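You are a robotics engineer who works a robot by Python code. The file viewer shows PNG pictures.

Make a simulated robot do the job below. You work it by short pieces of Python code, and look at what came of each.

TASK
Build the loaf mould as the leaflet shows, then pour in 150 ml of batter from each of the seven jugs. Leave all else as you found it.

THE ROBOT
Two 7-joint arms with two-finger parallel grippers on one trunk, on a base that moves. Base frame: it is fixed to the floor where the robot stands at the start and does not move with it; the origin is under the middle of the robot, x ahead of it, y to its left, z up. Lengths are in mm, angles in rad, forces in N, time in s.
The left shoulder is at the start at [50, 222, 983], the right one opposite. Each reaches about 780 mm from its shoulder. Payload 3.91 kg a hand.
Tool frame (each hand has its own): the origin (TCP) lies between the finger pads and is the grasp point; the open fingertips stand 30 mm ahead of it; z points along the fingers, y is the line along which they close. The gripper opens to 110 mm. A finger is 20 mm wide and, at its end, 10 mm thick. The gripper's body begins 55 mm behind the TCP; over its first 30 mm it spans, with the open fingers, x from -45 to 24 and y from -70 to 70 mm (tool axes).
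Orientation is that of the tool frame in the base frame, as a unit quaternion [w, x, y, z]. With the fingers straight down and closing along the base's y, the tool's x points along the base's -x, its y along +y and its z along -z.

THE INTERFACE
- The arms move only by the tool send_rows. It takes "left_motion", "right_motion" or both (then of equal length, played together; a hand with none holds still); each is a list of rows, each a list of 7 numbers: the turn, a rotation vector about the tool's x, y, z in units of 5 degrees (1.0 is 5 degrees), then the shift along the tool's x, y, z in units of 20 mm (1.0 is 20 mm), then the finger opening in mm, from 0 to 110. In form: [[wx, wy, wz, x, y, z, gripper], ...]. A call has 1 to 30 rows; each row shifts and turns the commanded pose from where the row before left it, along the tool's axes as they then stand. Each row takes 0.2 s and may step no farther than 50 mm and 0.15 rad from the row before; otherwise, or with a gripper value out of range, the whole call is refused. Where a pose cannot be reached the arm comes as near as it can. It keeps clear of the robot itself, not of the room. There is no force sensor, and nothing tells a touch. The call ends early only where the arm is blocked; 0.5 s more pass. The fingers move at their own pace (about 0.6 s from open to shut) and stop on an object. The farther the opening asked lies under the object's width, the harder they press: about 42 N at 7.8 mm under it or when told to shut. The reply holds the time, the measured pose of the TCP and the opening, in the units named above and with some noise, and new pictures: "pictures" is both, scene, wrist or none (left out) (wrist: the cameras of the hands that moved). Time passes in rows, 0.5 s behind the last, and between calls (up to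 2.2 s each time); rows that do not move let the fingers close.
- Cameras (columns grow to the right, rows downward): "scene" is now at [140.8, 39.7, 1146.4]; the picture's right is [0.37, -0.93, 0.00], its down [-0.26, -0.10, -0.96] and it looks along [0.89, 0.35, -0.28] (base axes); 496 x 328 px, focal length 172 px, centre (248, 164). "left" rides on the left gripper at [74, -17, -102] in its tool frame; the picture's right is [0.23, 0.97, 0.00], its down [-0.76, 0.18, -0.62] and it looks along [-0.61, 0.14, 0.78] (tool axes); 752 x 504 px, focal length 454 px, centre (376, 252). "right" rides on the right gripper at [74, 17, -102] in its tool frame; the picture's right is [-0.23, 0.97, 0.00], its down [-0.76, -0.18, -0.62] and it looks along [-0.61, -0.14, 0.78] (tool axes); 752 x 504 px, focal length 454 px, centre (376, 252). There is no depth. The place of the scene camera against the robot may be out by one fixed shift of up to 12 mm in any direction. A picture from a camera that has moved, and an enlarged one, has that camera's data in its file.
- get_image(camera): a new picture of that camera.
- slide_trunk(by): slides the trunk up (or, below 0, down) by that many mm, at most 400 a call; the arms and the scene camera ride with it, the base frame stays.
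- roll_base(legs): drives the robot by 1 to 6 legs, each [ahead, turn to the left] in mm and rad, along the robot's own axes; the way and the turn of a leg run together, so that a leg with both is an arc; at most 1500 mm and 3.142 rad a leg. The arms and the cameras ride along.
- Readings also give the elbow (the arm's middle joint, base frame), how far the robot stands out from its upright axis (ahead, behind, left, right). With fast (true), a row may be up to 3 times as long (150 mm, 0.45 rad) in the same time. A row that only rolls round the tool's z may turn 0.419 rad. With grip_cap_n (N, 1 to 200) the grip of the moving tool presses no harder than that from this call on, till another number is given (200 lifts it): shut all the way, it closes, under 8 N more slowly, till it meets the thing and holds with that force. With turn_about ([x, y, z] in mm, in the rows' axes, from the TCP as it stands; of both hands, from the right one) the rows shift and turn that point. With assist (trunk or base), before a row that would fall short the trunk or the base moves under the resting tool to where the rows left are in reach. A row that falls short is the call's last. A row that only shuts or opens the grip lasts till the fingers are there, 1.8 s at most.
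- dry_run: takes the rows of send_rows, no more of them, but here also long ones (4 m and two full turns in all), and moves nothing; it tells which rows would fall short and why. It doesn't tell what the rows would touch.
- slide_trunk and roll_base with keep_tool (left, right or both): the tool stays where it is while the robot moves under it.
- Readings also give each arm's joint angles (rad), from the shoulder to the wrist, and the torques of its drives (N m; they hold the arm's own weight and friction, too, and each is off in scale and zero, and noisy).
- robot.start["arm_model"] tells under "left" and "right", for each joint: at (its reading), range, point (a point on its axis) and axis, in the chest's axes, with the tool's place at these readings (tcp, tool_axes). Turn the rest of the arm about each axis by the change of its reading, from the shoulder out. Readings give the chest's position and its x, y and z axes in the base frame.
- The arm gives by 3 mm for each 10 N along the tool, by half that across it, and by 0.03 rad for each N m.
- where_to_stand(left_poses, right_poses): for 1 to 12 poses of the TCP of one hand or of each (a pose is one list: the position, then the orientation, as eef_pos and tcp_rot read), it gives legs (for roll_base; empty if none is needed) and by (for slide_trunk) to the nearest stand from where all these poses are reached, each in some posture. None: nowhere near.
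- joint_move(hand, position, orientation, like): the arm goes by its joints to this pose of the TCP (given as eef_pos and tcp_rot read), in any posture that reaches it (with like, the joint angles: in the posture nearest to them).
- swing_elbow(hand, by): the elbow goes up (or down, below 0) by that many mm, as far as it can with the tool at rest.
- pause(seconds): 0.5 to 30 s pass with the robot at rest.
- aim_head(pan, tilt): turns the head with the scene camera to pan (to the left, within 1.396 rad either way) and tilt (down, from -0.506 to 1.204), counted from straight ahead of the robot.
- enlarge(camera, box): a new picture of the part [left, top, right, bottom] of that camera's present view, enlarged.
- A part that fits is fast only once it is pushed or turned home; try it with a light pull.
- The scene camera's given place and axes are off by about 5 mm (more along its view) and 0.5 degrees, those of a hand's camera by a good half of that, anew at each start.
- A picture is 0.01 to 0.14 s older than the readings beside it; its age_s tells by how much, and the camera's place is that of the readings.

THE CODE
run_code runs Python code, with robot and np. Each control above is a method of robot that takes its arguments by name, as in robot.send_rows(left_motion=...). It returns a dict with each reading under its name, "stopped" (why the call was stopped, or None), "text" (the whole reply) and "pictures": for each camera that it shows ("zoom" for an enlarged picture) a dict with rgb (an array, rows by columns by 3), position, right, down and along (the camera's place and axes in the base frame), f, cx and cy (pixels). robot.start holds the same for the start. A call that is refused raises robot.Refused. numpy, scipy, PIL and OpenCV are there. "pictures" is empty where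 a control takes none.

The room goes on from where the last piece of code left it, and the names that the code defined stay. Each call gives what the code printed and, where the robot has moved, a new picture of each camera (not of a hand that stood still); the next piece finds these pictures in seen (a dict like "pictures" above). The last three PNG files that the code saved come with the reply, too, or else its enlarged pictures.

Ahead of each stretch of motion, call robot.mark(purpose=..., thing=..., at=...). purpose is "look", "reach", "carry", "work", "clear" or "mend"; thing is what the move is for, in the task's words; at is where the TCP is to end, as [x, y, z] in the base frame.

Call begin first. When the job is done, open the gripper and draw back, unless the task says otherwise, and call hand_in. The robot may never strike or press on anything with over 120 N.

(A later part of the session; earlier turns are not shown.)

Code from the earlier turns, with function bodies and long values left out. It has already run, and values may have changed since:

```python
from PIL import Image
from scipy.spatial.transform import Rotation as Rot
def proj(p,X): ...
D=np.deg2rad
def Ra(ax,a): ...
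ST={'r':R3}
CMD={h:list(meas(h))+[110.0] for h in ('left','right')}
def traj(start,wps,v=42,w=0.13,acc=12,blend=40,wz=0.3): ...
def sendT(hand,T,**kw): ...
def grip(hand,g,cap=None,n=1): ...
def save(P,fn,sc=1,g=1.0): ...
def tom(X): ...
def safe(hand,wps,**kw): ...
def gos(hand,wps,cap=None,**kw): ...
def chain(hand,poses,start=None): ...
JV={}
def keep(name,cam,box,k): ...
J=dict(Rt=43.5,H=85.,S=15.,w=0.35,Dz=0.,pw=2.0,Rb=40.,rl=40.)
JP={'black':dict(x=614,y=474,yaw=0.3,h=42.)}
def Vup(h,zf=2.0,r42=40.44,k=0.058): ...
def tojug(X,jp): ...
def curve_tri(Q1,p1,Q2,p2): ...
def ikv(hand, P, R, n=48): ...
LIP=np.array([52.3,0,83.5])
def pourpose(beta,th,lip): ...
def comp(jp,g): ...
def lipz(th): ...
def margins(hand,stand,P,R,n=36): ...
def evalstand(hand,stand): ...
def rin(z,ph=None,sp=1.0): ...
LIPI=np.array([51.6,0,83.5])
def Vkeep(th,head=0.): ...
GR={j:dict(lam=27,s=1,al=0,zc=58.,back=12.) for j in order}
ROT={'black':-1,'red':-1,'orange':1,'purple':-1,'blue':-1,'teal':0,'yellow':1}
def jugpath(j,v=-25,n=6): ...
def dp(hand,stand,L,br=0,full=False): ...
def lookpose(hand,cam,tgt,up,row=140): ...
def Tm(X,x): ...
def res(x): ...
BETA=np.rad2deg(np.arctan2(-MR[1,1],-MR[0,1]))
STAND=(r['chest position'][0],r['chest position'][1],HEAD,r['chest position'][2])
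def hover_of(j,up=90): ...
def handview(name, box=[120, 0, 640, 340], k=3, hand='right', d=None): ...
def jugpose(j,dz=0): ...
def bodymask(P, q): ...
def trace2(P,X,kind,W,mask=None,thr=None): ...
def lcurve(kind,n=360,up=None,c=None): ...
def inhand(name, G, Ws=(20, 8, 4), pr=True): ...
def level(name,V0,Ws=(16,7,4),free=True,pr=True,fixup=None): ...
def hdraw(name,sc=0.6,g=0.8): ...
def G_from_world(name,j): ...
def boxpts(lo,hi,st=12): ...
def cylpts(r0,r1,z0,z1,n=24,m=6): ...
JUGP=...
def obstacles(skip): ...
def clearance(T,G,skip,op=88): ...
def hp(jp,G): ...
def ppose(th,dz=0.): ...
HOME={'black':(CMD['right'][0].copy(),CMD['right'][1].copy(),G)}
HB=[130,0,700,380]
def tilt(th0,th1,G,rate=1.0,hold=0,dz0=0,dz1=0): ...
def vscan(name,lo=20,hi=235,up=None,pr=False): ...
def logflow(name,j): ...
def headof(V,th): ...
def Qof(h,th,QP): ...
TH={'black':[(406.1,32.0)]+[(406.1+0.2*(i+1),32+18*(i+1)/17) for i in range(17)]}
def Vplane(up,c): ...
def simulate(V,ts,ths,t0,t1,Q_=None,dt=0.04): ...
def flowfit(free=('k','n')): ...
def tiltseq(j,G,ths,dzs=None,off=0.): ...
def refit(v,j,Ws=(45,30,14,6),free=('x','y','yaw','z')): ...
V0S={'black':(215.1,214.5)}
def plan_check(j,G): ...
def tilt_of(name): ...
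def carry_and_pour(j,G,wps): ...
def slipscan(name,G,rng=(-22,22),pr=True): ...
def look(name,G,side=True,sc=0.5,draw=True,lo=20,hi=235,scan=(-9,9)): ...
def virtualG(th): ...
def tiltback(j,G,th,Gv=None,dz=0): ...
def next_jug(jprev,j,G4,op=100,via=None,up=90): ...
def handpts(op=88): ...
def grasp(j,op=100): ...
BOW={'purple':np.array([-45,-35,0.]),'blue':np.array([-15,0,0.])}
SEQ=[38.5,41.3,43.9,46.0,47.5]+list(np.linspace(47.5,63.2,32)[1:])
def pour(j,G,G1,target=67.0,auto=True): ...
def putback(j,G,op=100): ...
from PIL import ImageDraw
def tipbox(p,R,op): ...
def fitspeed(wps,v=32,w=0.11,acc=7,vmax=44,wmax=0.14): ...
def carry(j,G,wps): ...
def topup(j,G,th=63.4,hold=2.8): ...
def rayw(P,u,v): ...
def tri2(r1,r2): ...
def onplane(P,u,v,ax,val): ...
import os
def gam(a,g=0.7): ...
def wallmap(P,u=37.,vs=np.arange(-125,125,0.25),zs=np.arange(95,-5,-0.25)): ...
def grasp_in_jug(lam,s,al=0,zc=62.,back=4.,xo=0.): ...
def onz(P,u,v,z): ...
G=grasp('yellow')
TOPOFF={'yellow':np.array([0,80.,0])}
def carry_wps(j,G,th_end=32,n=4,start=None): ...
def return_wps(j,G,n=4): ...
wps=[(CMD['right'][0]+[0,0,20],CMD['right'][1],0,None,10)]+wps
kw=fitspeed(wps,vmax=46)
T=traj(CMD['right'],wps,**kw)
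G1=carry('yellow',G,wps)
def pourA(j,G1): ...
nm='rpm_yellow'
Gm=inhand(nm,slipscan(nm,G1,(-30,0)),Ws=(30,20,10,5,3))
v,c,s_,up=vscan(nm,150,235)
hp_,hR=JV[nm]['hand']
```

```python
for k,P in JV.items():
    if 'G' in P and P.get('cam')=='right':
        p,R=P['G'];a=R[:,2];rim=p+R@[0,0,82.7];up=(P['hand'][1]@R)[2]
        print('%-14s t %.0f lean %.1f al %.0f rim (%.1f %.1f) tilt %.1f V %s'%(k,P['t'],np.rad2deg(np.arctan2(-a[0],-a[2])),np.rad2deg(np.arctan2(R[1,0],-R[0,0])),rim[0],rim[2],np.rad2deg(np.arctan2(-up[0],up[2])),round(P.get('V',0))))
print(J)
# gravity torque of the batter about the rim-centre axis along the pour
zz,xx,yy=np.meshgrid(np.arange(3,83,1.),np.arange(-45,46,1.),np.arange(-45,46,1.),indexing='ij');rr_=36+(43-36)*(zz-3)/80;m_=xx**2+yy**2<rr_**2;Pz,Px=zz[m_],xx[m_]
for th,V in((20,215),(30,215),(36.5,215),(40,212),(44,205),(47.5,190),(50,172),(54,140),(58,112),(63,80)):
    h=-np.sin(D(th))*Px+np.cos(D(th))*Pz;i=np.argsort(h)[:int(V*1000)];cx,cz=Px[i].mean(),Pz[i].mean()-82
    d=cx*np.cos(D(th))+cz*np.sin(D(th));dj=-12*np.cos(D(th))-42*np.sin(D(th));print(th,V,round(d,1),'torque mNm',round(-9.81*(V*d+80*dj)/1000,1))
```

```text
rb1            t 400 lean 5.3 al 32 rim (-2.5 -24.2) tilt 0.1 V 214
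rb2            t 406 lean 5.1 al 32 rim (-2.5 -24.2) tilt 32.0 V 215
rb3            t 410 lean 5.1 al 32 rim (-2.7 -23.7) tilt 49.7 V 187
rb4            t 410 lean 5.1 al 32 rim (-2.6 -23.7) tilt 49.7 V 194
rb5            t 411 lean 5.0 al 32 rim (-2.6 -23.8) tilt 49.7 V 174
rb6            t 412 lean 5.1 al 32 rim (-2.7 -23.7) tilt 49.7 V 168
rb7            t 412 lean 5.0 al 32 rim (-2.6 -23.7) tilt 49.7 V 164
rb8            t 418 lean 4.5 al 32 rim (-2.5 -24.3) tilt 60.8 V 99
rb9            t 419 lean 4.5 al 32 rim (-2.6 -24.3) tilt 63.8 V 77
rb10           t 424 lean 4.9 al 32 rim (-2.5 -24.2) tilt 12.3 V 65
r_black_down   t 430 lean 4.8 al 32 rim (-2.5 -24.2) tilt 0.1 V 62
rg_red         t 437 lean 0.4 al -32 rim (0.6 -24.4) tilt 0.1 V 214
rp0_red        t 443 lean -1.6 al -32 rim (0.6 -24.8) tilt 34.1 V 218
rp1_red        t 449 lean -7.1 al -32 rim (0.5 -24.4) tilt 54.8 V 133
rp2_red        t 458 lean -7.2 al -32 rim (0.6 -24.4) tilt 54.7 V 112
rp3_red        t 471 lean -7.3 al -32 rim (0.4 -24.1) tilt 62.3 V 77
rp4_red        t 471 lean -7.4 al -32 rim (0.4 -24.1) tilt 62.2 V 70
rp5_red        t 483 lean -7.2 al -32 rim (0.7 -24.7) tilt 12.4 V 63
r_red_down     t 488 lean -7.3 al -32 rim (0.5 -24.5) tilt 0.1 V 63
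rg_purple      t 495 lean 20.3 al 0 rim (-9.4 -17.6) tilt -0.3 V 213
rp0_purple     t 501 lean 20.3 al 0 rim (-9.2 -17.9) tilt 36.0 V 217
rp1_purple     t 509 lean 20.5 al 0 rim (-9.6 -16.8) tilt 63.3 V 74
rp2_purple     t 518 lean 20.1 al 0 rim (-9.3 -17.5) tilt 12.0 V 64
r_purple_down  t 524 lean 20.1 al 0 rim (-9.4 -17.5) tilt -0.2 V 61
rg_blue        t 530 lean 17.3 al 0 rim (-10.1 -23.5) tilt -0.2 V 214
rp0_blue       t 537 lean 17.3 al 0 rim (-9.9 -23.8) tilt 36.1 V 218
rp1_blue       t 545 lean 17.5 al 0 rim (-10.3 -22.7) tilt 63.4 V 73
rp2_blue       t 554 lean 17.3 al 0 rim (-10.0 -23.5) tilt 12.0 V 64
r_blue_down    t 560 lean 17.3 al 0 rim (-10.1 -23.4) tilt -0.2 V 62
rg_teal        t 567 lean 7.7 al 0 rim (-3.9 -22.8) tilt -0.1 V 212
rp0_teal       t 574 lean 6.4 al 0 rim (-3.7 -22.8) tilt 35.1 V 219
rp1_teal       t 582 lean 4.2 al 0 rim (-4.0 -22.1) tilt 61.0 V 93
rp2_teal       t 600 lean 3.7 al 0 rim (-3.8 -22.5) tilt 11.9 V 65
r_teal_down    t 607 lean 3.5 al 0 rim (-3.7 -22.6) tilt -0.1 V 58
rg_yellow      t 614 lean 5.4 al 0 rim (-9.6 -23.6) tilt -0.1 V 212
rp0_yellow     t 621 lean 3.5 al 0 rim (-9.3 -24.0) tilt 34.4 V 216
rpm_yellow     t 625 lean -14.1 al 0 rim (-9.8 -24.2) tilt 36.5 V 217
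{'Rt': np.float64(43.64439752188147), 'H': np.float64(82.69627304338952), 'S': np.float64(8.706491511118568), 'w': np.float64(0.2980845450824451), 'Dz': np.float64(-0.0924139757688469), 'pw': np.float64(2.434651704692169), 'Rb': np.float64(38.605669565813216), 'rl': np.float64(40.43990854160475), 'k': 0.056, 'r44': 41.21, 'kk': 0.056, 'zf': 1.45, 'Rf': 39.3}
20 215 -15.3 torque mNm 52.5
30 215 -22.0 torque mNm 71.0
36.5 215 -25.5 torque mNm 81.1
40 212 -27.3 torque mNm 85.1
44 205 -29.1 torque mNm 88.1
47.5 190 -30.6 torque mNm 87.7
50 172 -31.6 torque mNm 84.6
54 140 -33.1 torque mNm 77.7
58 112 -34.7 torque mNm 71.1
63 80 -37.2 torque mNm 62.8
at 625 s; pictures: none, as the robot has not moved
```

```python
def Gof(**k):
    g=grasp_in_jug(**k);return (-g[1].T@g[0],g[1].T)
for lam in(17,20):
  Gy=Gof(lam=lam,s=-1,zc=52.,back=6.)
  for (x,y,yw) in((597.8,-96.2,181.2),(594,-91,185),(590,-88,188)):
    pe,Re=hp((np.array([x,y,862.7])+[6.6,-1.3,5.8],Ra(2,D(yw))),Gy)
    Tall=[(np.array([660,500,1090.]),Ra(2,D(60))@Re),(np.array([640,200,1090.]),Ra(2,D(25))@Re),(pe+[0,80,165],Re),(pe+[0,0,22],Re),(pe,Re)]
    s=chain('right',Tall)
    try: q=dp('right',STAND,Tall,br=1,full=True)[-2:].round(2).tolist()
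    except Exception as e: q=str(e)
    print(lam,x,y,yw,s[:150],q)
S=keep('s_spot','scene',[290,140,410,240],6);im=Image.fromarray(S['rgb']);dr=ImageDraw.Draw(im)
SPOT=np.array([640,215,862.6]);Rs=Ra(2,D(-92.67))
q=proj(S,JUGP@Rs.T+SPOT)
for u,v in q[::3]: dr.point((u,v),fill=(255,0,0))
a_=np.linspace(0,6.3,60);dr.line([tuple(x) for x in proj(S,SPOT+np.stack([39*np.cos(a_),39*np.sin(a_),0*a_],1))],fill=(0,0,255),width=2)
im.save('a.png')
```

```text
17 597.8 -96.2 181.2 right hand would fall short: row 5 (row 5: the arm is stretched; short by 19.0 mm and 0.0 rad; the last pose is in reach with the trunk moved by -50.0 [[0.97, 1.17, 1.63, 0.15, 1.85, 1.57, -1.02], [0.89, 1.15, 1.7, 0.15, 1.85, 1.54, -1.01]]
17 594 -91 185 every row is in reach [[0.97, 1.1, 1.62, 0.28, 1.84, 1.57, -1.14], [0.89, 1.14, 1.7, 0.15, 1.84, 1.52, -1.07]]
17 590 -88 188 every row is in reach [[0.15, 1.32, 0.06, 0.48, -2.1, 1.64, -0.85], [0.38, 1.17, 0.48, 0.37, -2.76, 1.66, -0.98]]
20 597.8 -96.2 181.2 right hand would fall short: row 4, 5 (row 4: the arm is stretched; short by 14.0 mm and 0.0 rad; the last pose is in reach with the trunk moved by -1 [[0.98, 1.16, 1.62, 0.15, 1.81, 1.6, -1.01], [0.9, 1.14, 1.68, 0.15, 1.81, 1.57, -1.0]]
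20 594 -91 185 right hand would fall short: row 5 (row 5: the arm is stretched; short by 10.0 mm and 0.0 rad; the last pose is in reach with the trunk moved by -50.0 [[0.97, 1.15, 1.62, 0.15, 1.8, 1.58, -1.07], [0.9, 1.13, 1.68, 0.15, 1.8, 1.55, -1.06]]
20 590 -88 188 every row is in reach [[0.98, 1.05, 1.61, 0.36, 1.79, 1.59, -1.22], [0.9, 1.13, 1.69, 0.15, 1.79, 1.53, -1.1]]
at 625 s; pictures: scene, a.png
```

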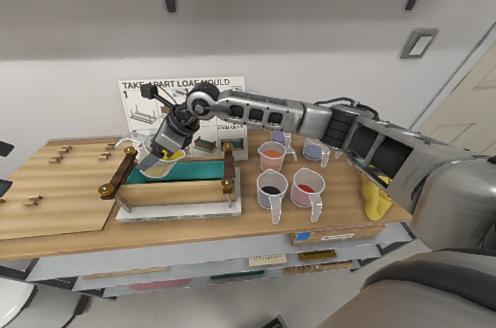

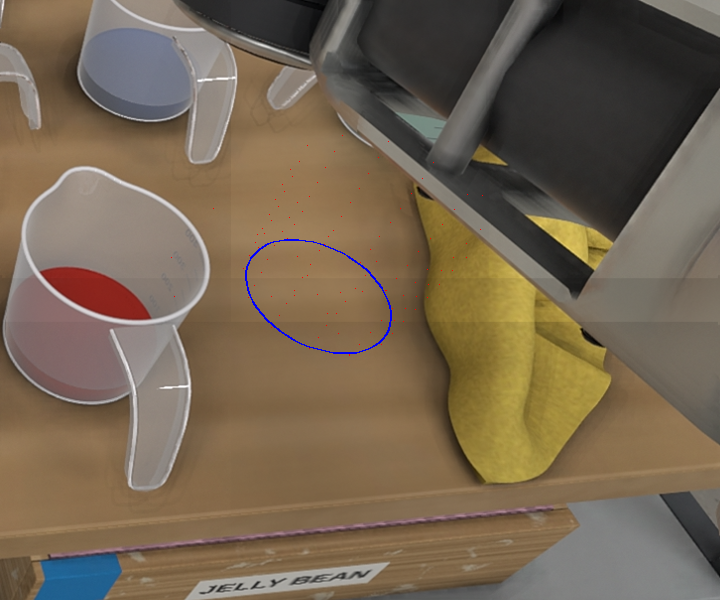

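```python
YH=dict(JP['yellow']);HOMEY=HOME['yellow']
GN=dict(lam=17,s=-1,al=32,zc=52.,back=6.);Gn=Gof(**GN);print('rim',Gn[0]+Gn[1]@[0,0,82.7], 'handle reach',JUGP[:,0].min())
for (x,y,yw) in((640,215,-115),(635,220,-120),(630,220,-125),(630,215,-110),(625,215,-120)):
    jp=(np.array([x,y,862.6]),Ra(2,D(yw)));print(x,y,yw,clearance([hp(jp,Gm)],Gm,'yellow',110).round(),clearance([hp(jp,Gn)],Gn,'yellow',110).round())
pe,Re=hp((np.array([597.8,-96.2,862.7])+[6.6,-1.3,5.8],Ra(2,D(181.2))),Gn)
Tp=[hp(ppose(t),Gn) for t in(36,48,60,66)];print('pour clear',clearance(Tp,Gn,'yellow').min(0))
Tall=Tp+[hp(ppose(12,28),Gn),(np.array([660,500,1090.]),Ra(2,D(60))@Re),(np.array([640,200,1090.]),Ra(2,D(25))@Re),(pe+[0,80,165],Re),(pe+[0,0,22],Re),(pe,Re)]
print(chain('right',Tall));print(dp('right',STAND,Tall,br=1,full=True).round(2))
```

```text
rim [ -8.98   0.   -23.36] handle reach -95.0
640 215 -115 [[28. 33.]] [[22. 33.]]
635 220 -120 [[32. 32.]] [[27. 32.]]
630 220 -125 [[41. 37.]] [[28. 37.]]
630 215 -110 [[29. 22.]] [[26. 22.]]
625 215 -120 [[42. 31.]] [[28. 31.]]
pour clear [20.55 22.72]
every row is in reach
[[ 1.7   0.25 -1.76  1.47 -1.61  1.06 -0.44]
 [ 1.75  0.36 -1.88  1.61 -1.66  0.75 -0.33]
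 [ 1.72  0.47 -1.93  1.72 -1.86  0.5  -0.17]
 [ 1.45  0.56 -1.65  1.76 -2.03  0.58 -0.24]
 [ 1.72 -0.02 -1.71  1.08 -1.53  1.55 -0.62]
 [ 1.86  0.76 -1.83  1.88 -1.45  1.74 -0.2 ]
 [ 0.91  1.67 -0.85  1.91 -1.62  1.88 -0.43]
 [ 0.21  2.06 -0.87  1.28 -1.13  1.38 -0.86]
 [-0.29  1.41  0.13  0.68 -1.81  1.47 -1.12]
 [ 0.13  1.12  0.61  0.61 -2.71  1.65 -1.32]]
at 625 s; pictures: scene
```

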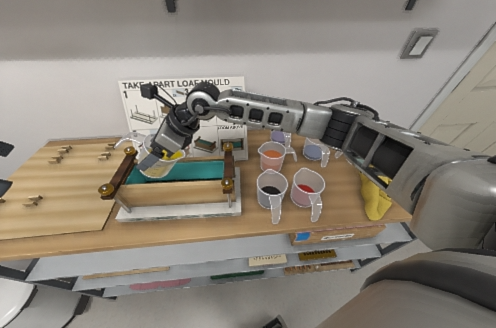

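```python
SPOT=(np.array([632,220,862.5]),Ra(2,D(-123)))
pe,Re=hp(SPOT,Gm);top=(np.array([632,220,1032.]),Ra(2,D(-123)))
wps=[hp(ppose(26,12),Gm)+(0,None,15),hp(ppose(12,30),Gm)+(0,None,30),hp((np.array([660,560,1034.]),Ra(2,D(-103))),Gm)+(0,None,40),hp(top,Gm)+(0,None,50),(pe+[0,0,22],Re,0,None,10),(pe,Re,0,7)]
kw=fitspeed(wps);T=traj(CMD['right'],wps,**kw);c=clearance(T,Gm,'yellow');print(kw,len(T),c.round().T)
assert c.min()>12
robot.mark(purpose='mend',thing='yellow jug',at=[float(v) for v in pe])
gos('right',wps,**kw)
nm='r_yellow_spot';W=handview(nm,box=HB);G2=inhand(nm,slipscan(nm,Gm,(-6,6)),Ws=(20,10,5,3));hp_,hR=W['hand'];print('jug foot at',hp_+hR@G2[0],W['d'])
v=vscan(nm,190,235)[0];print('V scan',round(v,1));v2=level(nm,v,Ws=(4,3));Image.fromarray(hdraw(nm,0.45)).save('a.png')
save(keep('s_yspot','scene',[290,130,410,240],6),'b.png',1.2,0.8)
```

```text
{'v': np.float64(36.0), 'w': np.float64(0.12000000000000001), 'acc': np.float64(8.0)} 30 [[ 60.  65.  72.  77.  80.  82.  82.  83.  70.  55.  53.  60.  71.  92. 118. 117. 117. 118. 116. 119. 114.  97.  69.  50.  46.  46.  45.  44.  41.
   39.]
 [ 17.  22.  30.  36.  43.  47.  48.  49.  37.  27.  29.  40.  60.  68.  87.  86.  86.  86.  86.  88.  88.  78.  51.  33.  33.  34.  34.  34.  35.
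   35.]]
30 rows
t 631.4 right pos [635.1 233.6 923.4] err [-5.45  0.71 -0.71] roterr(mrad) [  8.24  -8.9  -13.27] psi 55.8 grip 86.3 chest z 1234.8 stopped None
   q [1.173, 1.792, -1.696, 1.937, -1.52, 0.836, -0.557] tau [1.74, 2.34, 3.48, 1.3, 0.19, -0.3, -0.2] elbow [381.8, 90.0, 1248.6]
slip scan -1.05 score 22.0
rim centre in tool [ -9.73  -0.23 -25.27] slip(mrad) [-0.24  7.62 -0.13] sd [0.5  0.38] n [75, 47] med 0.24
tilt 0.08 side 0.12
jug foot at [627.07 221.36 863.38] [ -4.71   1.56   0.03   9.03  -8.28 -10.88]
V scan 212.2
V 209.0 ml surface tilt 0.74 side 0.44 h at axis 43.02 head at lip -39.80 n 98 med 0.41
at 631 s; pictures: scene, right, a.png, b.png
```

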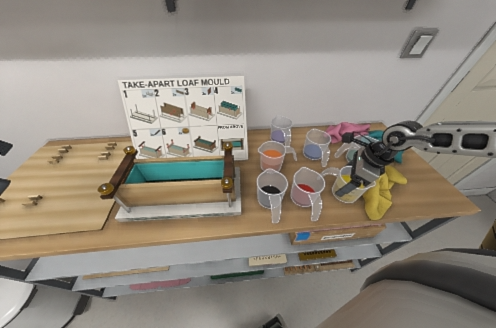

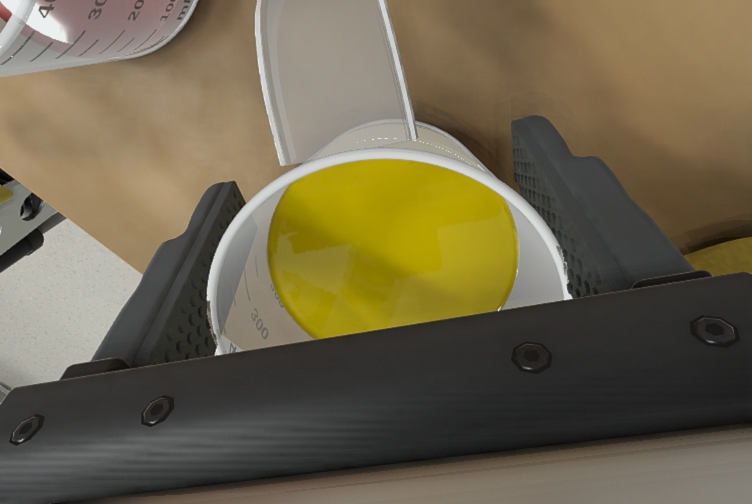

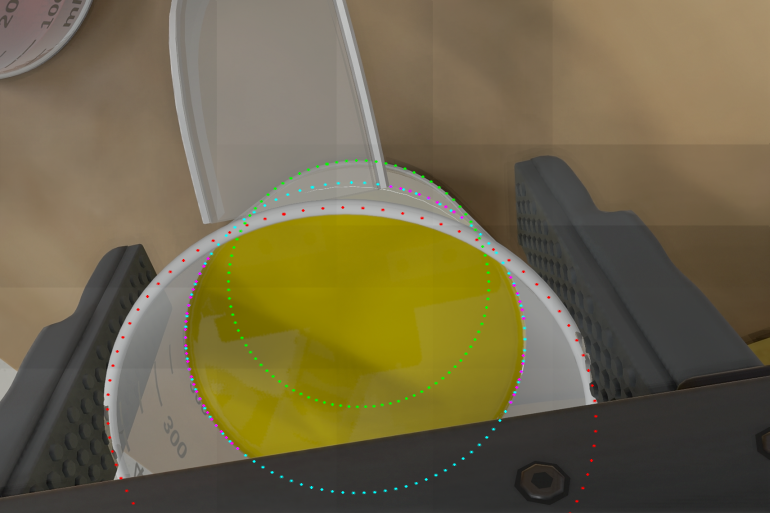

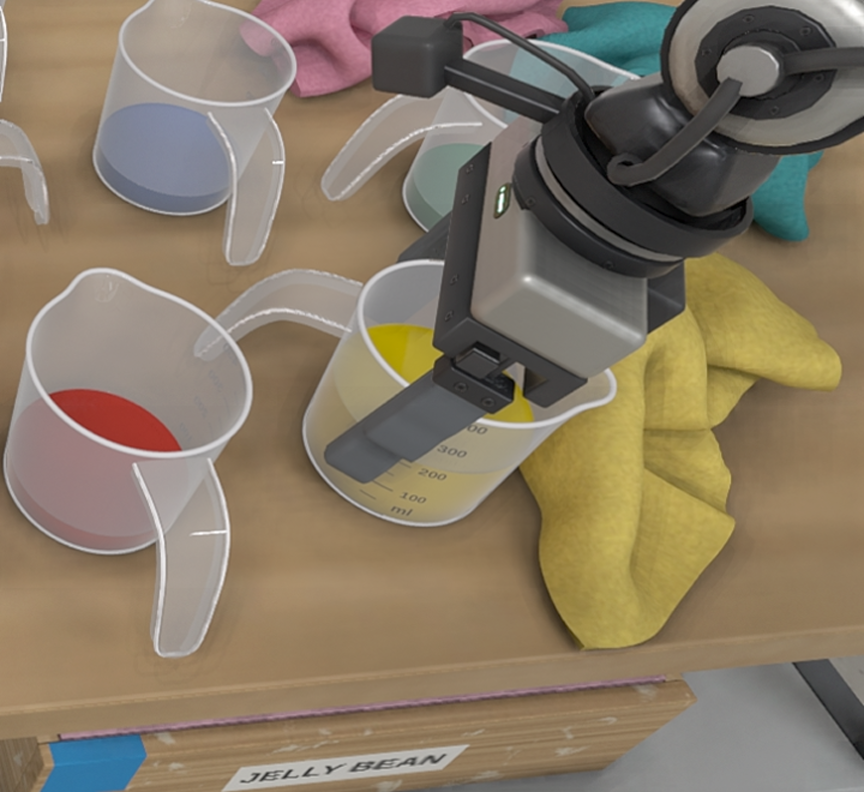

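```python
p,R,_=CMD['right'];jpc=p+R@G2[0];Rj=R@G2[1];yw=np.arctan2(Rj[1,0],Rj[0,0]);jc=(jpc,Ra(2,yw));print(jpc,np.rad2deg(yw))
fw=hp_+hR@G2[0];Rw=hR@G2[1];JP['yellow'].update(x=fw[0],y=fw[1],yaw=np.arctan2(Rw[1,0],Rw[0,0]),z=862.8,h=44.1)
GN=dict(lam=17,s=-1,al=32,zc=52.,back=6.);Gn=Gof(**GN);GR['yellow']=GN
Gmid=Gof(lam=2,s=-1,al=16,zc=54.,back=6.,xo=4.)
wps=[hp(jc,Gmid)+(110,None,10),hp(jc,Gn)+(104,)]
T=traj([p,R,110],wps,v=30,w=0.11,acc=8)
JP['yellow'].update(x=jpc[0],y=jpc[1]);c=clearance(T,None,None,108)[:,0];JP['yellow'].update(x=fw[0],y=fw[1]);print(len(T),c.round(),clearance(T,None,'yellow',110)[:,0].min())
assert c.min()>5 and safe('right',wps,v=30,w=0.11,acc=8)
robot.mark(purpose='mend',thing='yellow jug',at=[float(v) for v in wps[-1][0]])
sendT('right',[(p,R,110)]);gos('right',wps,v=30,w=0.11,acc=8)
nm='rg_yellow0';W=handview(nm,box=HB);Gx=inhand(nm,G_from_world(nm,'yellow'),Ws=(36,20,8,4));v=vscan(nm,190,235)[0];print('V scan',round(v,1));level(nm,v,Ws=(4,3));Image.fromarray(hdraw(nm,0.45)).save('a.png')
```

```text
[631.42 219.15 863.54] -122.99210602459998
11 [10.  9.  9.  9.  9. 10.  9.  9. 10.  9.  9.] 28.578606823511876
t 632.0 right pos [635.5 233.4 920.6] err [-5.05  0.51 -3.51] roterr(mrad) [  8.24  -8.9  -13.27] psi 55.8 grip 110.0 chest z 1234.5 stopped None
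   q [1.169, 1.789, -1.702, 1.934, -1.524, 0.827, -0.557] tau [2.22, 4.67, 4.6, 1.43, 0.02, -0.34, -0.04] elbow [381.8, 88.1, 1251.4]
11 rows
t 634.7 right pos [626.6 221.7 918.9] err [-4.85  0.79 -2.38] roterr(mrad) [  4.22 -10.44 -14.02] psi 88.0 grip 104.2 chest z 1235.3 stopped None
   q [1.101, 1.595, -1.593, 2.012, -1.991, 1.342, -0.658] tau [4.32, 4.66, 4.21, 1.35, -0.12, 0.08, -0.11] elbow [435.0, 100.8, 1227.9]
rim centre in tool [ -7.84  -1.19 -24.32] slip(mrad) [ 2.04 -0.41 -0.62] sd [0.44 0.34] n [80, 38] med 0.37
tilt -0.08 side -0.09
V scan 214.3
V 213.5 ml surface tilt -0.25 side -0.29 h at axis 43.89 head at lip -39.84 n 180 med 0.47
at 635 s; pictures: scene, right, a.png
```

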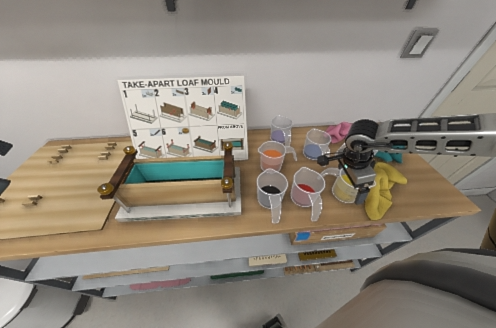

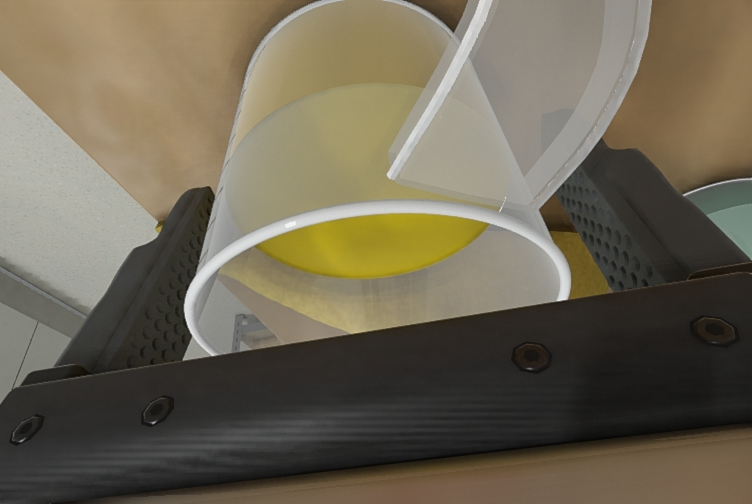

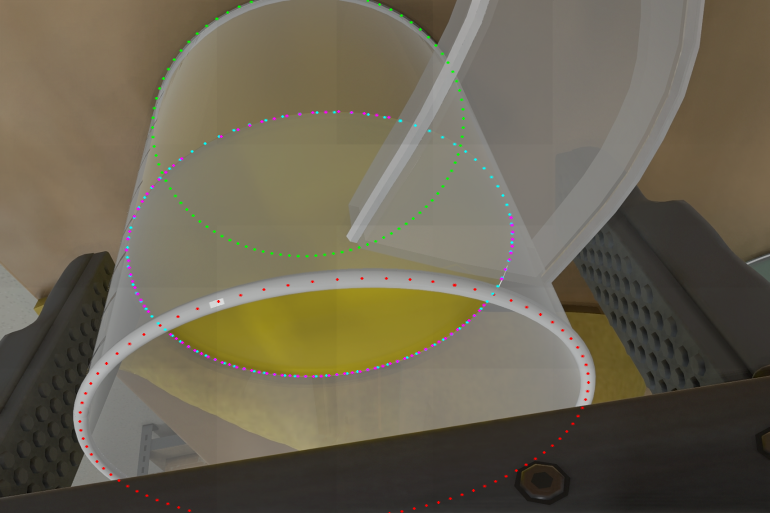

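```python
robot.mark(purpose='mend',thing='yellow jug',at=[float(v) for v in CMD['right'][0]])
grip('right',0,cap=200)
nm='rg_yellow2';W=handview(nm,box=HB);G=inhand(nm,Gx,Ws=(20,8,4));v=vscan(nm,190,235)[0];print('V scan',round(v,1));v2=level(nm,v,Ws=(4,3));V0S['yellow']=(v,v2)
of=TOPOFF.pop('yellow')
wps=plan_check('yellow',G);TOPOFF['yellow']=of
kw=fitspeed(wps);T=traj(CMD['right'],wps,**kw);c=clearance(T,G,'yellow');assert c.min()>12
G1=carry('yellow',G,wps)
```

```text
t 635.7 right pos [626.6 221.7 918.9] err [-4.85  0.79 -2.38] roterr(mrad) [  5.63  -9.05 -14.23] psi 88.0 grip 86.4 chest z 1235.3 stopped None
   q [1.101, 1.593, -1.593, 2.011, -1.99, 1.344, -0.66] tau [4.29, 5.25, 4.38, 1.49, -0.13, 0.13, -0.11] elbow [435.0, 100.8, 1227.9]
rim centre in tool [ -7.89  -0.24 -24.52] slip(mrad) [ 3.8  -0.04 -1.14] sd [0.14 0.51] n [80, 38] med 0.39
tilt -0.24 side -0.37
V scan 213.8
V 213.4 ml surface tilt -0.48 side -0.64 h at axis 43.87 head at lip -40.06 n 185 med 0.38
30 rows, clear [33.42 22.72] after lift [33.42 22.72]
pour clear [17.9  23.65]
every row is in reach
q at lift, 36, 66: [[0.76, 1.59, -1.24, 1.99, -1.97, 1.35, -0.69], [1.09, 0.12, -0.92, 1.48, -2.28, 1.63, -0.66], [0.49, -0.23, -0.19, 1.76, -2.69, 1.53, -1.23]]
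{'v': np.float64(32.0), 'w': np.float64(0.11), 'acc': np.float64(7.0)}
30 rows
t 642.7 right pos [ 680.1  778.2 1061.5] err [ 0.88 -0.44  0.29] roterr(mrad) [ 10.19  -6.19 -13.8 ] psi 117.9 grip 86.4 chest z 1234.6 stopped None
   q [1.567, 0.272, -1.562, 1.482, -1.78, 1.196, -0.417] tau [14.51, -0.52, 6.31, 0.94, -0.32, -0.54, -0.06] elbow [617.4, 423.5, 1235.2]
slip scan -1.05 score 18.1
rim centre in tool [ -7.69  -0.16 -24.83] slip(mrad) [-2.58 18.62  1.04] sd [0.43 0.61] n [81, 37] med 0.27
tilt 36.70 side 0.47
scan V 218.2 score 22.8 head -0.89
V 218.2 ml surface tilt 36.71 side 0.82 h at axis 43.91 head at lip -0.89 n 96 med 0.45
lip in mould frame [ -0.19 -24.16 167.12] slip deg [-0.15  0.02  0.06]
at 643 s; pictures: scene, right, b.png, a.png
```

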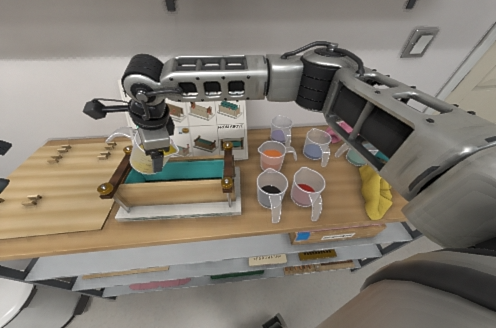

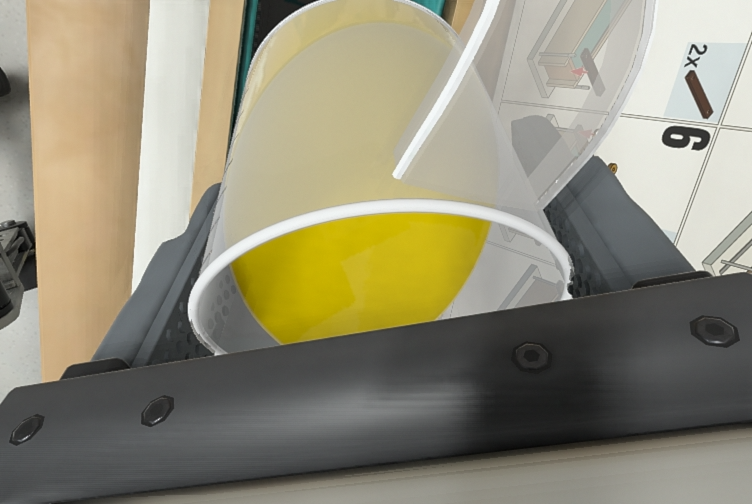

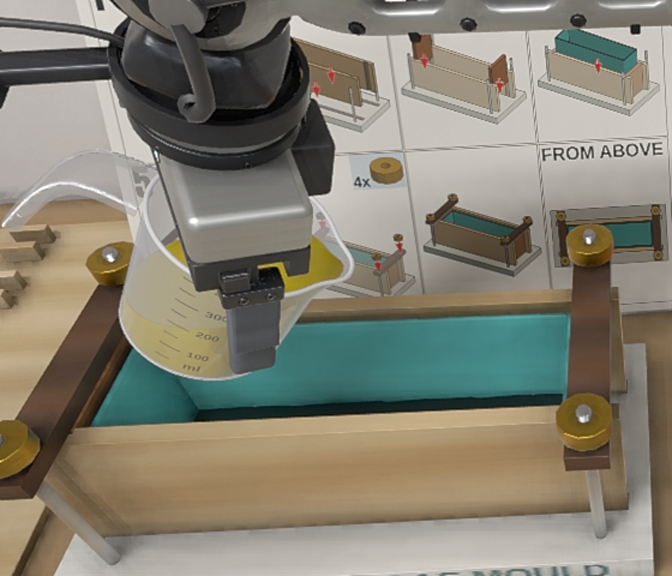

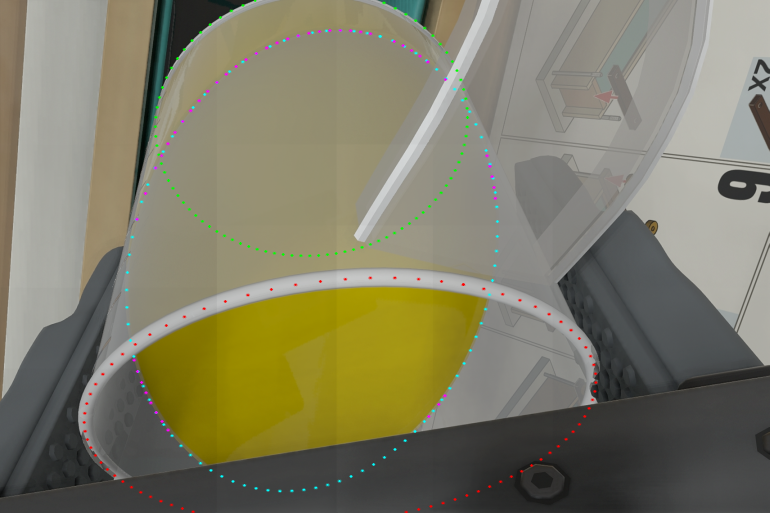

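```python
Gv,Gm=pourA('yellow',G1)
```

```text
t 646.6 right pos [ 679.6  774.  1058.8] err [0.65 1.14 1.09] roterr(mrad) [  2.67  -7.   -14.43] psi 121.7 grip 86.3 chest z 1237.2 stopped None
   q [1.452, 0.449, -1.529, 1.674, -1.944, 0.906, -0.325] tau [13.13, 0.21, 6.65, 1.39, -0.33, -0.92, -0.04] elbow [616.8, 368.6, 1206.3]
tail 0.25
slip scan -1.15 score 17.9
rim centre in tool [ -7.6   -0.09 -24.99] slip(mrad) [ 0.72 18.58  0.07] sd [0.43 0.61] n [81, 37] med 0.3
tilt 53.46 side 0.45
scan V 130.8 score 19.4 head 5.36
V 130.3 ml surface tilt 53.33 side 0.83 h at axis 22.84 head at lip 5.17 n 77 med 0.37
at 650 s; pictures: scene, right, b.png, c.png, a.png
```

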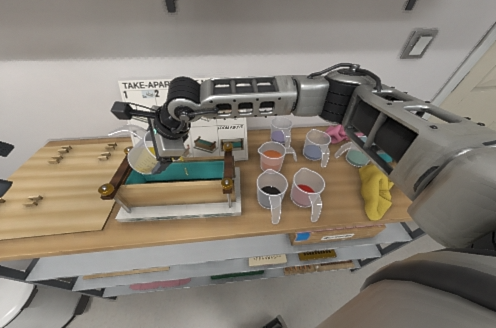

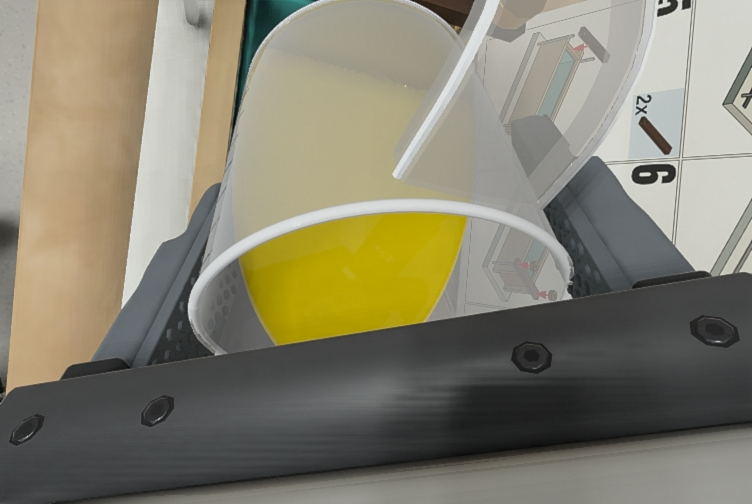

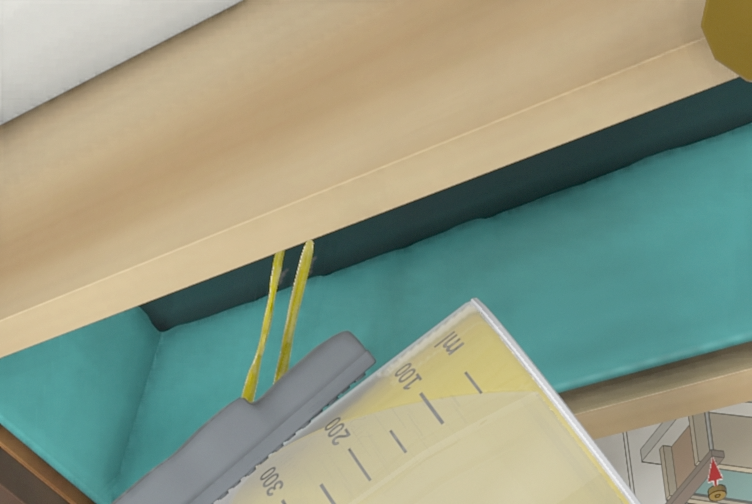

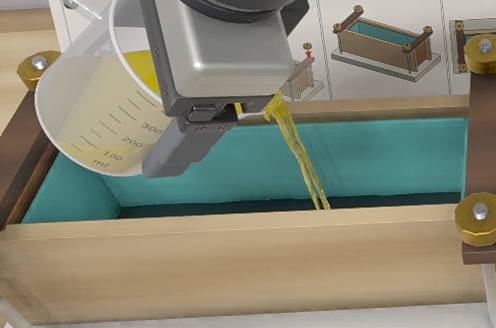

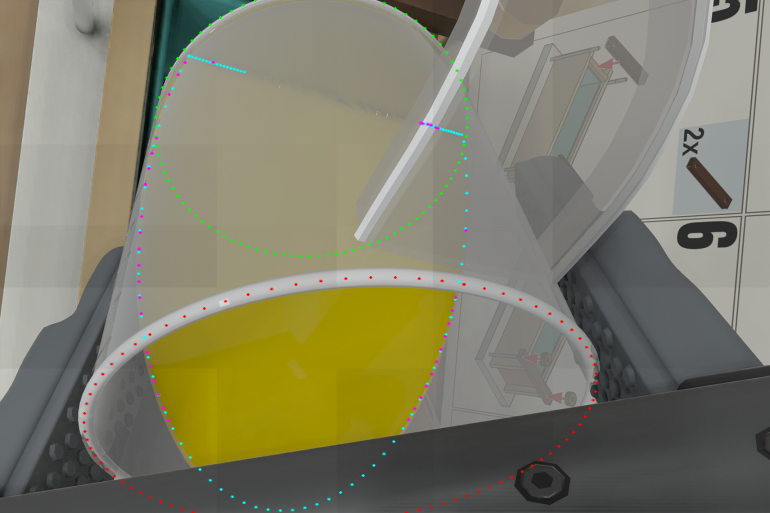

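```python
def pourB(j,Gv,Gm,end=63.4,target=63.5):
    S2=list(np.linspace(SEQ[17],end,17)[1:]);S2[0]+=0.4;S2[1]+=0.4;S2[2]+=0.2
    robot.mark(purpose='work',thing=j+' batter into the mould',at=[float(v) for v in hp(ppose(end),Gv)[0]])
    tiltseq(j,Gv,S2);t1=ST['r']['time']
    nm='rp1_'+j;G2,v=look(nm,Gm,side=False,lo=55,hi=125,scan=(-7,3),sc=0.45);v2=JV[nm]['V'];th=tilt_of(nm)
    Vn=(v+v2)/2 if abs(v-v2)<6 and 66<v2<100 else 76.
    ST['r']=r=robot.pause(seconds=0.5);gap=r['time']-t1-0.5;tp=t1-0.07+(0.6 if gap>1 else 0);print('gap',round(gap,1),'tilt',round(th,2))
    add=max(0.,63.2-th) if th<62.6 else 0.;n=int(np.ceil(add/0.6));tn=r['time']+0.1
    tt,Vs,hs=simulate(Vn,[tn,tn+0.2*n+0.01],[th,th+add],tp,tn+8);Qs=-np.gradient(Vs,tt)
    tc=tt[np.argmax(Vs-0.35*Qs<=target)] if (Vs-0.35*Qs).min()<=target else tt[-1];hold=tc-tn-0.2*n;print('V used %.1f add %.1f hold %.1f Q %.1f'%(Vn,add,hold,np.interp(tc,tt,Qs)))
    thc=end+add
    if n: tiltseq(j,Gv,list(np.linspace(end,thc,n+1)[1:]));hold=tc-ST['r']['time']-0.1
    wps=[hp(ppose(thc-6),Gv)+(0,None,10),hp(ppose(42,4),G2)+(0,None,20),hp(ppose(26,12),G2)+(0,None,20),hp(ppose(12,28),G2)+(0,)]
    Tb=traj(CMD['right'],wps,v=30,w=0.1,acc=14);k=int(round(max(hold,0)/0.2))
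    if k>18: ST['r']=robot.pause(seconds=float(0.2*(k-15)));k=15
    sendT('right',[(CMD['right'][0],CMD['right'][1],0)]*k+Tb);print('cut off at',round(ST['r']['time']-0.2*len(Tb)-0.4,1),'planned',round(tc,1))
    os.replace('a.png','c.png')
    nm='rp2_'+j;W=handview(nm,box=HB);G3=inhand(nm,slipscan(nm,G2,(-3,3)),Ws=(20,10,5,3));print('scan',round(vscan(nm,40,100)[0],1));level(nm,65,Ws=(12,7,4,3));Image.fromarray(hdraw(nm,0.45)).save('a.png')
    save(keep('s_'+nm,'scene',[105,95,245,215],6),'b.png',0.8,0.8)
    return G3
G3=pourB('yellow',Gv,Gm,end=63.4)
```

```text
t 654.1 right pos [ 679.5  769.  1055.3] err [0.79 1.28 2.01] roterr(mrad) [ 2.76 -8.28 -9.59] psi 125.7 grip 86.2 chest z 1237.2 stopped None
   q [1.36, 0.534, -1.499, 1.745, -2.053, 0.735, -0.291] tau [12.24, 0.04, 6.45, 2.1, -0.24, -0.94, -0.1] elbow [615.9, 343.5, 1184.3]
tail 4.25
slip scan -1.15 score 18.0
rim centre in tool [ -7.53   0.03 -25.13] slip(mrad) [ 1.28 18.72 -0.07] sd [0.14 0.56] n [81, 37] med 0.18
tilt 62.81 side 0.42
scan V 73.1 score 17.0 head 5.64
V 74.3 ml surface tilt 63.01 side 1.06 h at axis -4.50 head at lip 6.05 n 76 med 0.45
gap 5.3 tilt 62.81
V used 73.7 add 0.0 hold -0.3 Q 1.0
t 662.6 right pos [ 679.6  777.9 1084.5] err [0.45 0.78 1.84] roterr(mrad) [10.56 -5.06 -9.89] psi 117.1 grip 86.1 chest z 1237.2 stopped None
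   q [1.681, -0.002, -1.627, 1.107, -1.618, 1.581, -0.597] tau [13.75, 0.33, 4.66, -0.4, -0.19, -0.04, -0.15] elbow [593.9, 500.0, 1270.4]
cut off at 660.0 planned 659.7
slip scan -1.2 score 18.0
rim centre in tool [ -7.85  -0.21 -24.46] slip(mrad) [-2.47 24.34  1.12] sd [0.41 0.56] n [81, 38] med 0.25
tilt 12.81 side 0.36
scan 67.3
V 66.8 ml surface tilt 12.97 side 1.07 h at axis 15.21 head at lip -54.95 n 165 med 0.67
at 663 s; pictures: scene, right, c.png, a.png, b.png
```

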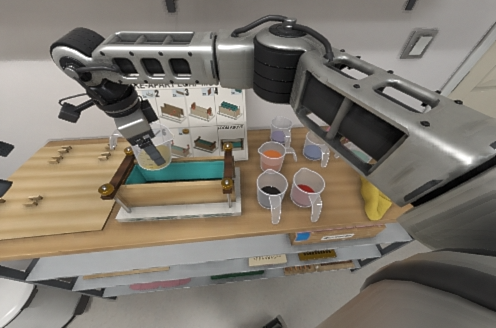

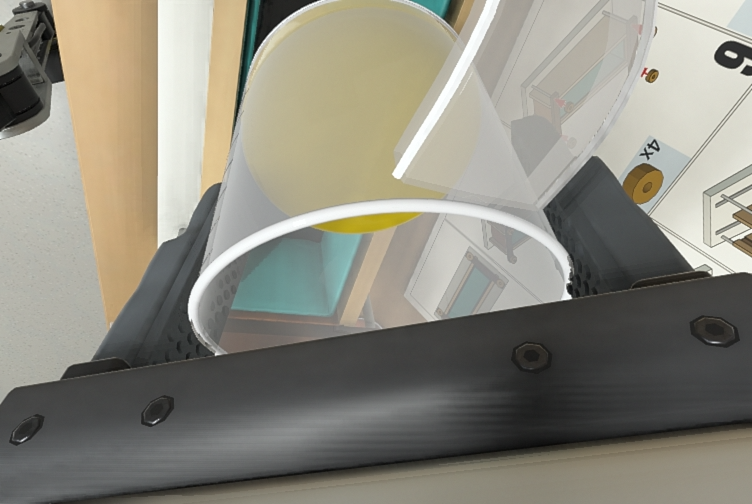

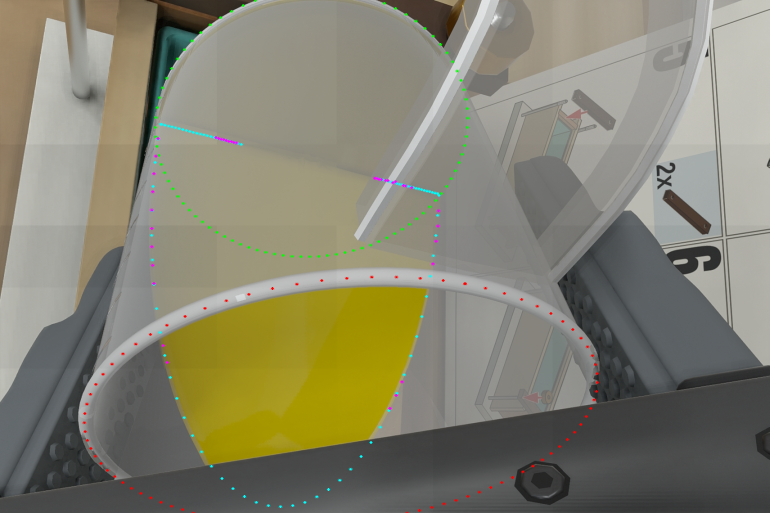

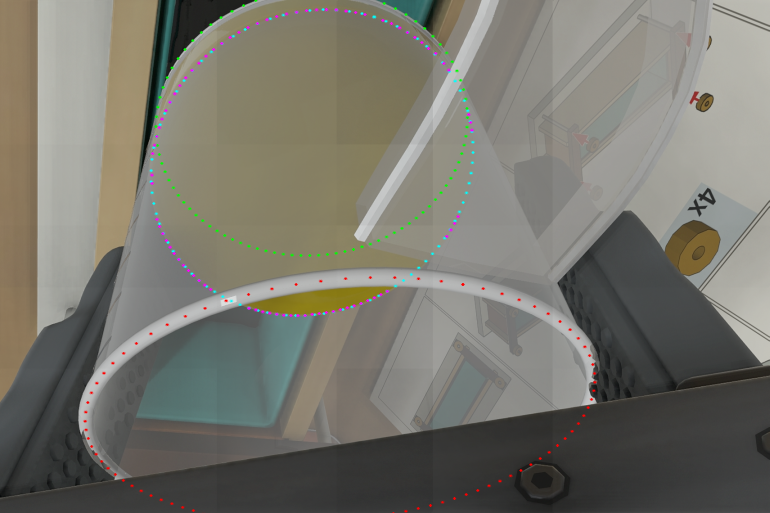

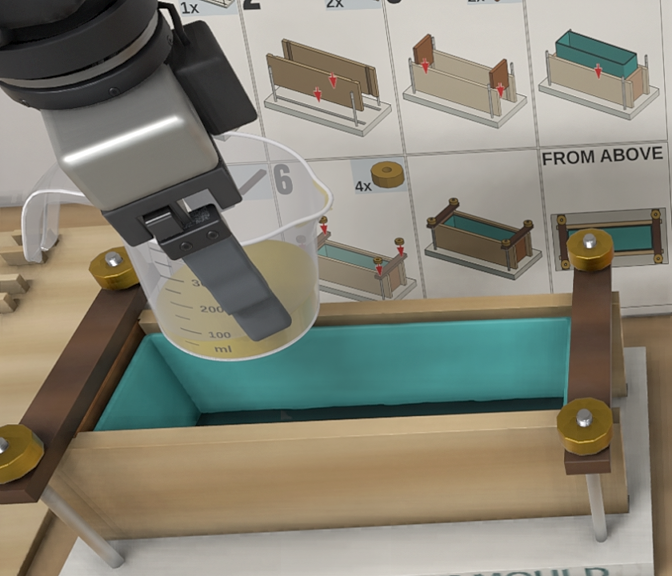

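```python
JP['yellow'].update(YH);HOME['yellow']=HOMEY
wps=return_wps('yellow',G3);kw=fitspeed(wps,vmax=46);T=traj(CMD['right'],wps,**kw);print(kw,len(T),wps[-1][0]);print(clearance(T,G3,'yellow').min(0))
print(chain('right',[x[:2] for x in T[:30]]))
print(dp('right',STAND,[x[:2] for x in T[::3]]+[T[-1][:2]],br=1,full=True).round(2))
print(robot.start['arm_model']['right']['range'])
```

```text
{'v': np.float64(42.5), 'w': np.float64(0.1325), 'acc': np.float64(9.25)} 30 [605.4  -97.81 924.36]
[41.53 23.16]
every row is in reach
[[ 1.73  0.02 -1.71  1.15 -1.54  1.53 -0.58]
 [ 1.77  0.27 -1.73  1.49 -1.52  1.58 -0.34]
 [ 1.93  0.62 -1.89  1.85 -1.42  1.56 -0.13]
 [ 2.1   0.95 -2.1   2.04 -1.39  1.62 -0.09]
 [ 1.94  1.4  -1.86  2.09 -1.54  1.89 -0.17]
 [ 1.2   1.74 -1.15  1.97 -1.61  1.87 -0.39]
 [ 1.34  1.86 -1.31  1.63 -1.69  1.85 -0.63]
 [ 0.92  1.83 -1.18  1.2  -1.57  1.59 -0.84]
 [-0.07  1.69 -0.71  0.83 -1.21  1.25 -1.05]
 [-0.17  1.3   0.27  0.67 -2.09  1.53 -1.15]
 [ 0.11  1.1   0.62  0.63 -2.73  1.64 -1.31]]
[[-1.15192, 2.96706], [-0.40143, 2.56563], [-2.56563, 2.56563], [0.03491, 2.51327], [-2.86234, 2.86234], [-2.00713, 2.00713], [-3.00197, 3.00197]]
at 663 s; pictures: scene
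```

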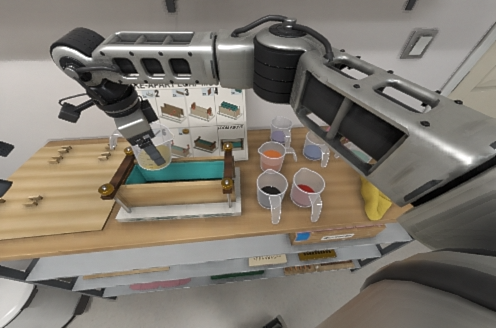

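```python
G4=putback('yellow',G3)
save(keep('s_ydown','scene',[380,110,496,230],6),'b.png',1.0,0.8)
```

```text
clear [41.36 23.74] [41.36 23.74]
30 rows
t 669.2 right pos [596.9 -95.6 921. ] err [-8.5   2.21 -3.36] roterr(mrad) [  6.16  -4.11 -13.18] psi 32.6 grip 86.1 chest z 1235.0 stopped None
   q [1.112, 1.566, -1.834, 0.728, -1.29, 1.229, -1.082] tau [2.76, 8.09, 2.4, -1.93, -0.33, 0.0, -0.05] elbow [437.7, 108.5, 1219.7]
slip scan -1.5 score 20.2
rim centre in tool [ -7.7   -0.14 -24.44] slip(mrad) [ 1.58 25.94 -0.09] sd [0.36 0.36] n [73, 38] med 0.28
tilt -0.41 side 0.02
jug foot at [595.43 -95.3  865.16] home [597.8  -96.2  862.73]
V scan 40.0
V 65.3 ml surface tilt -0.19 side -0.31 h at axis 14.98 head at lip -68.69 n 163 med 0.5
poured 148.3
at 669 s; pictures: scene, right, a.png, b.png
```

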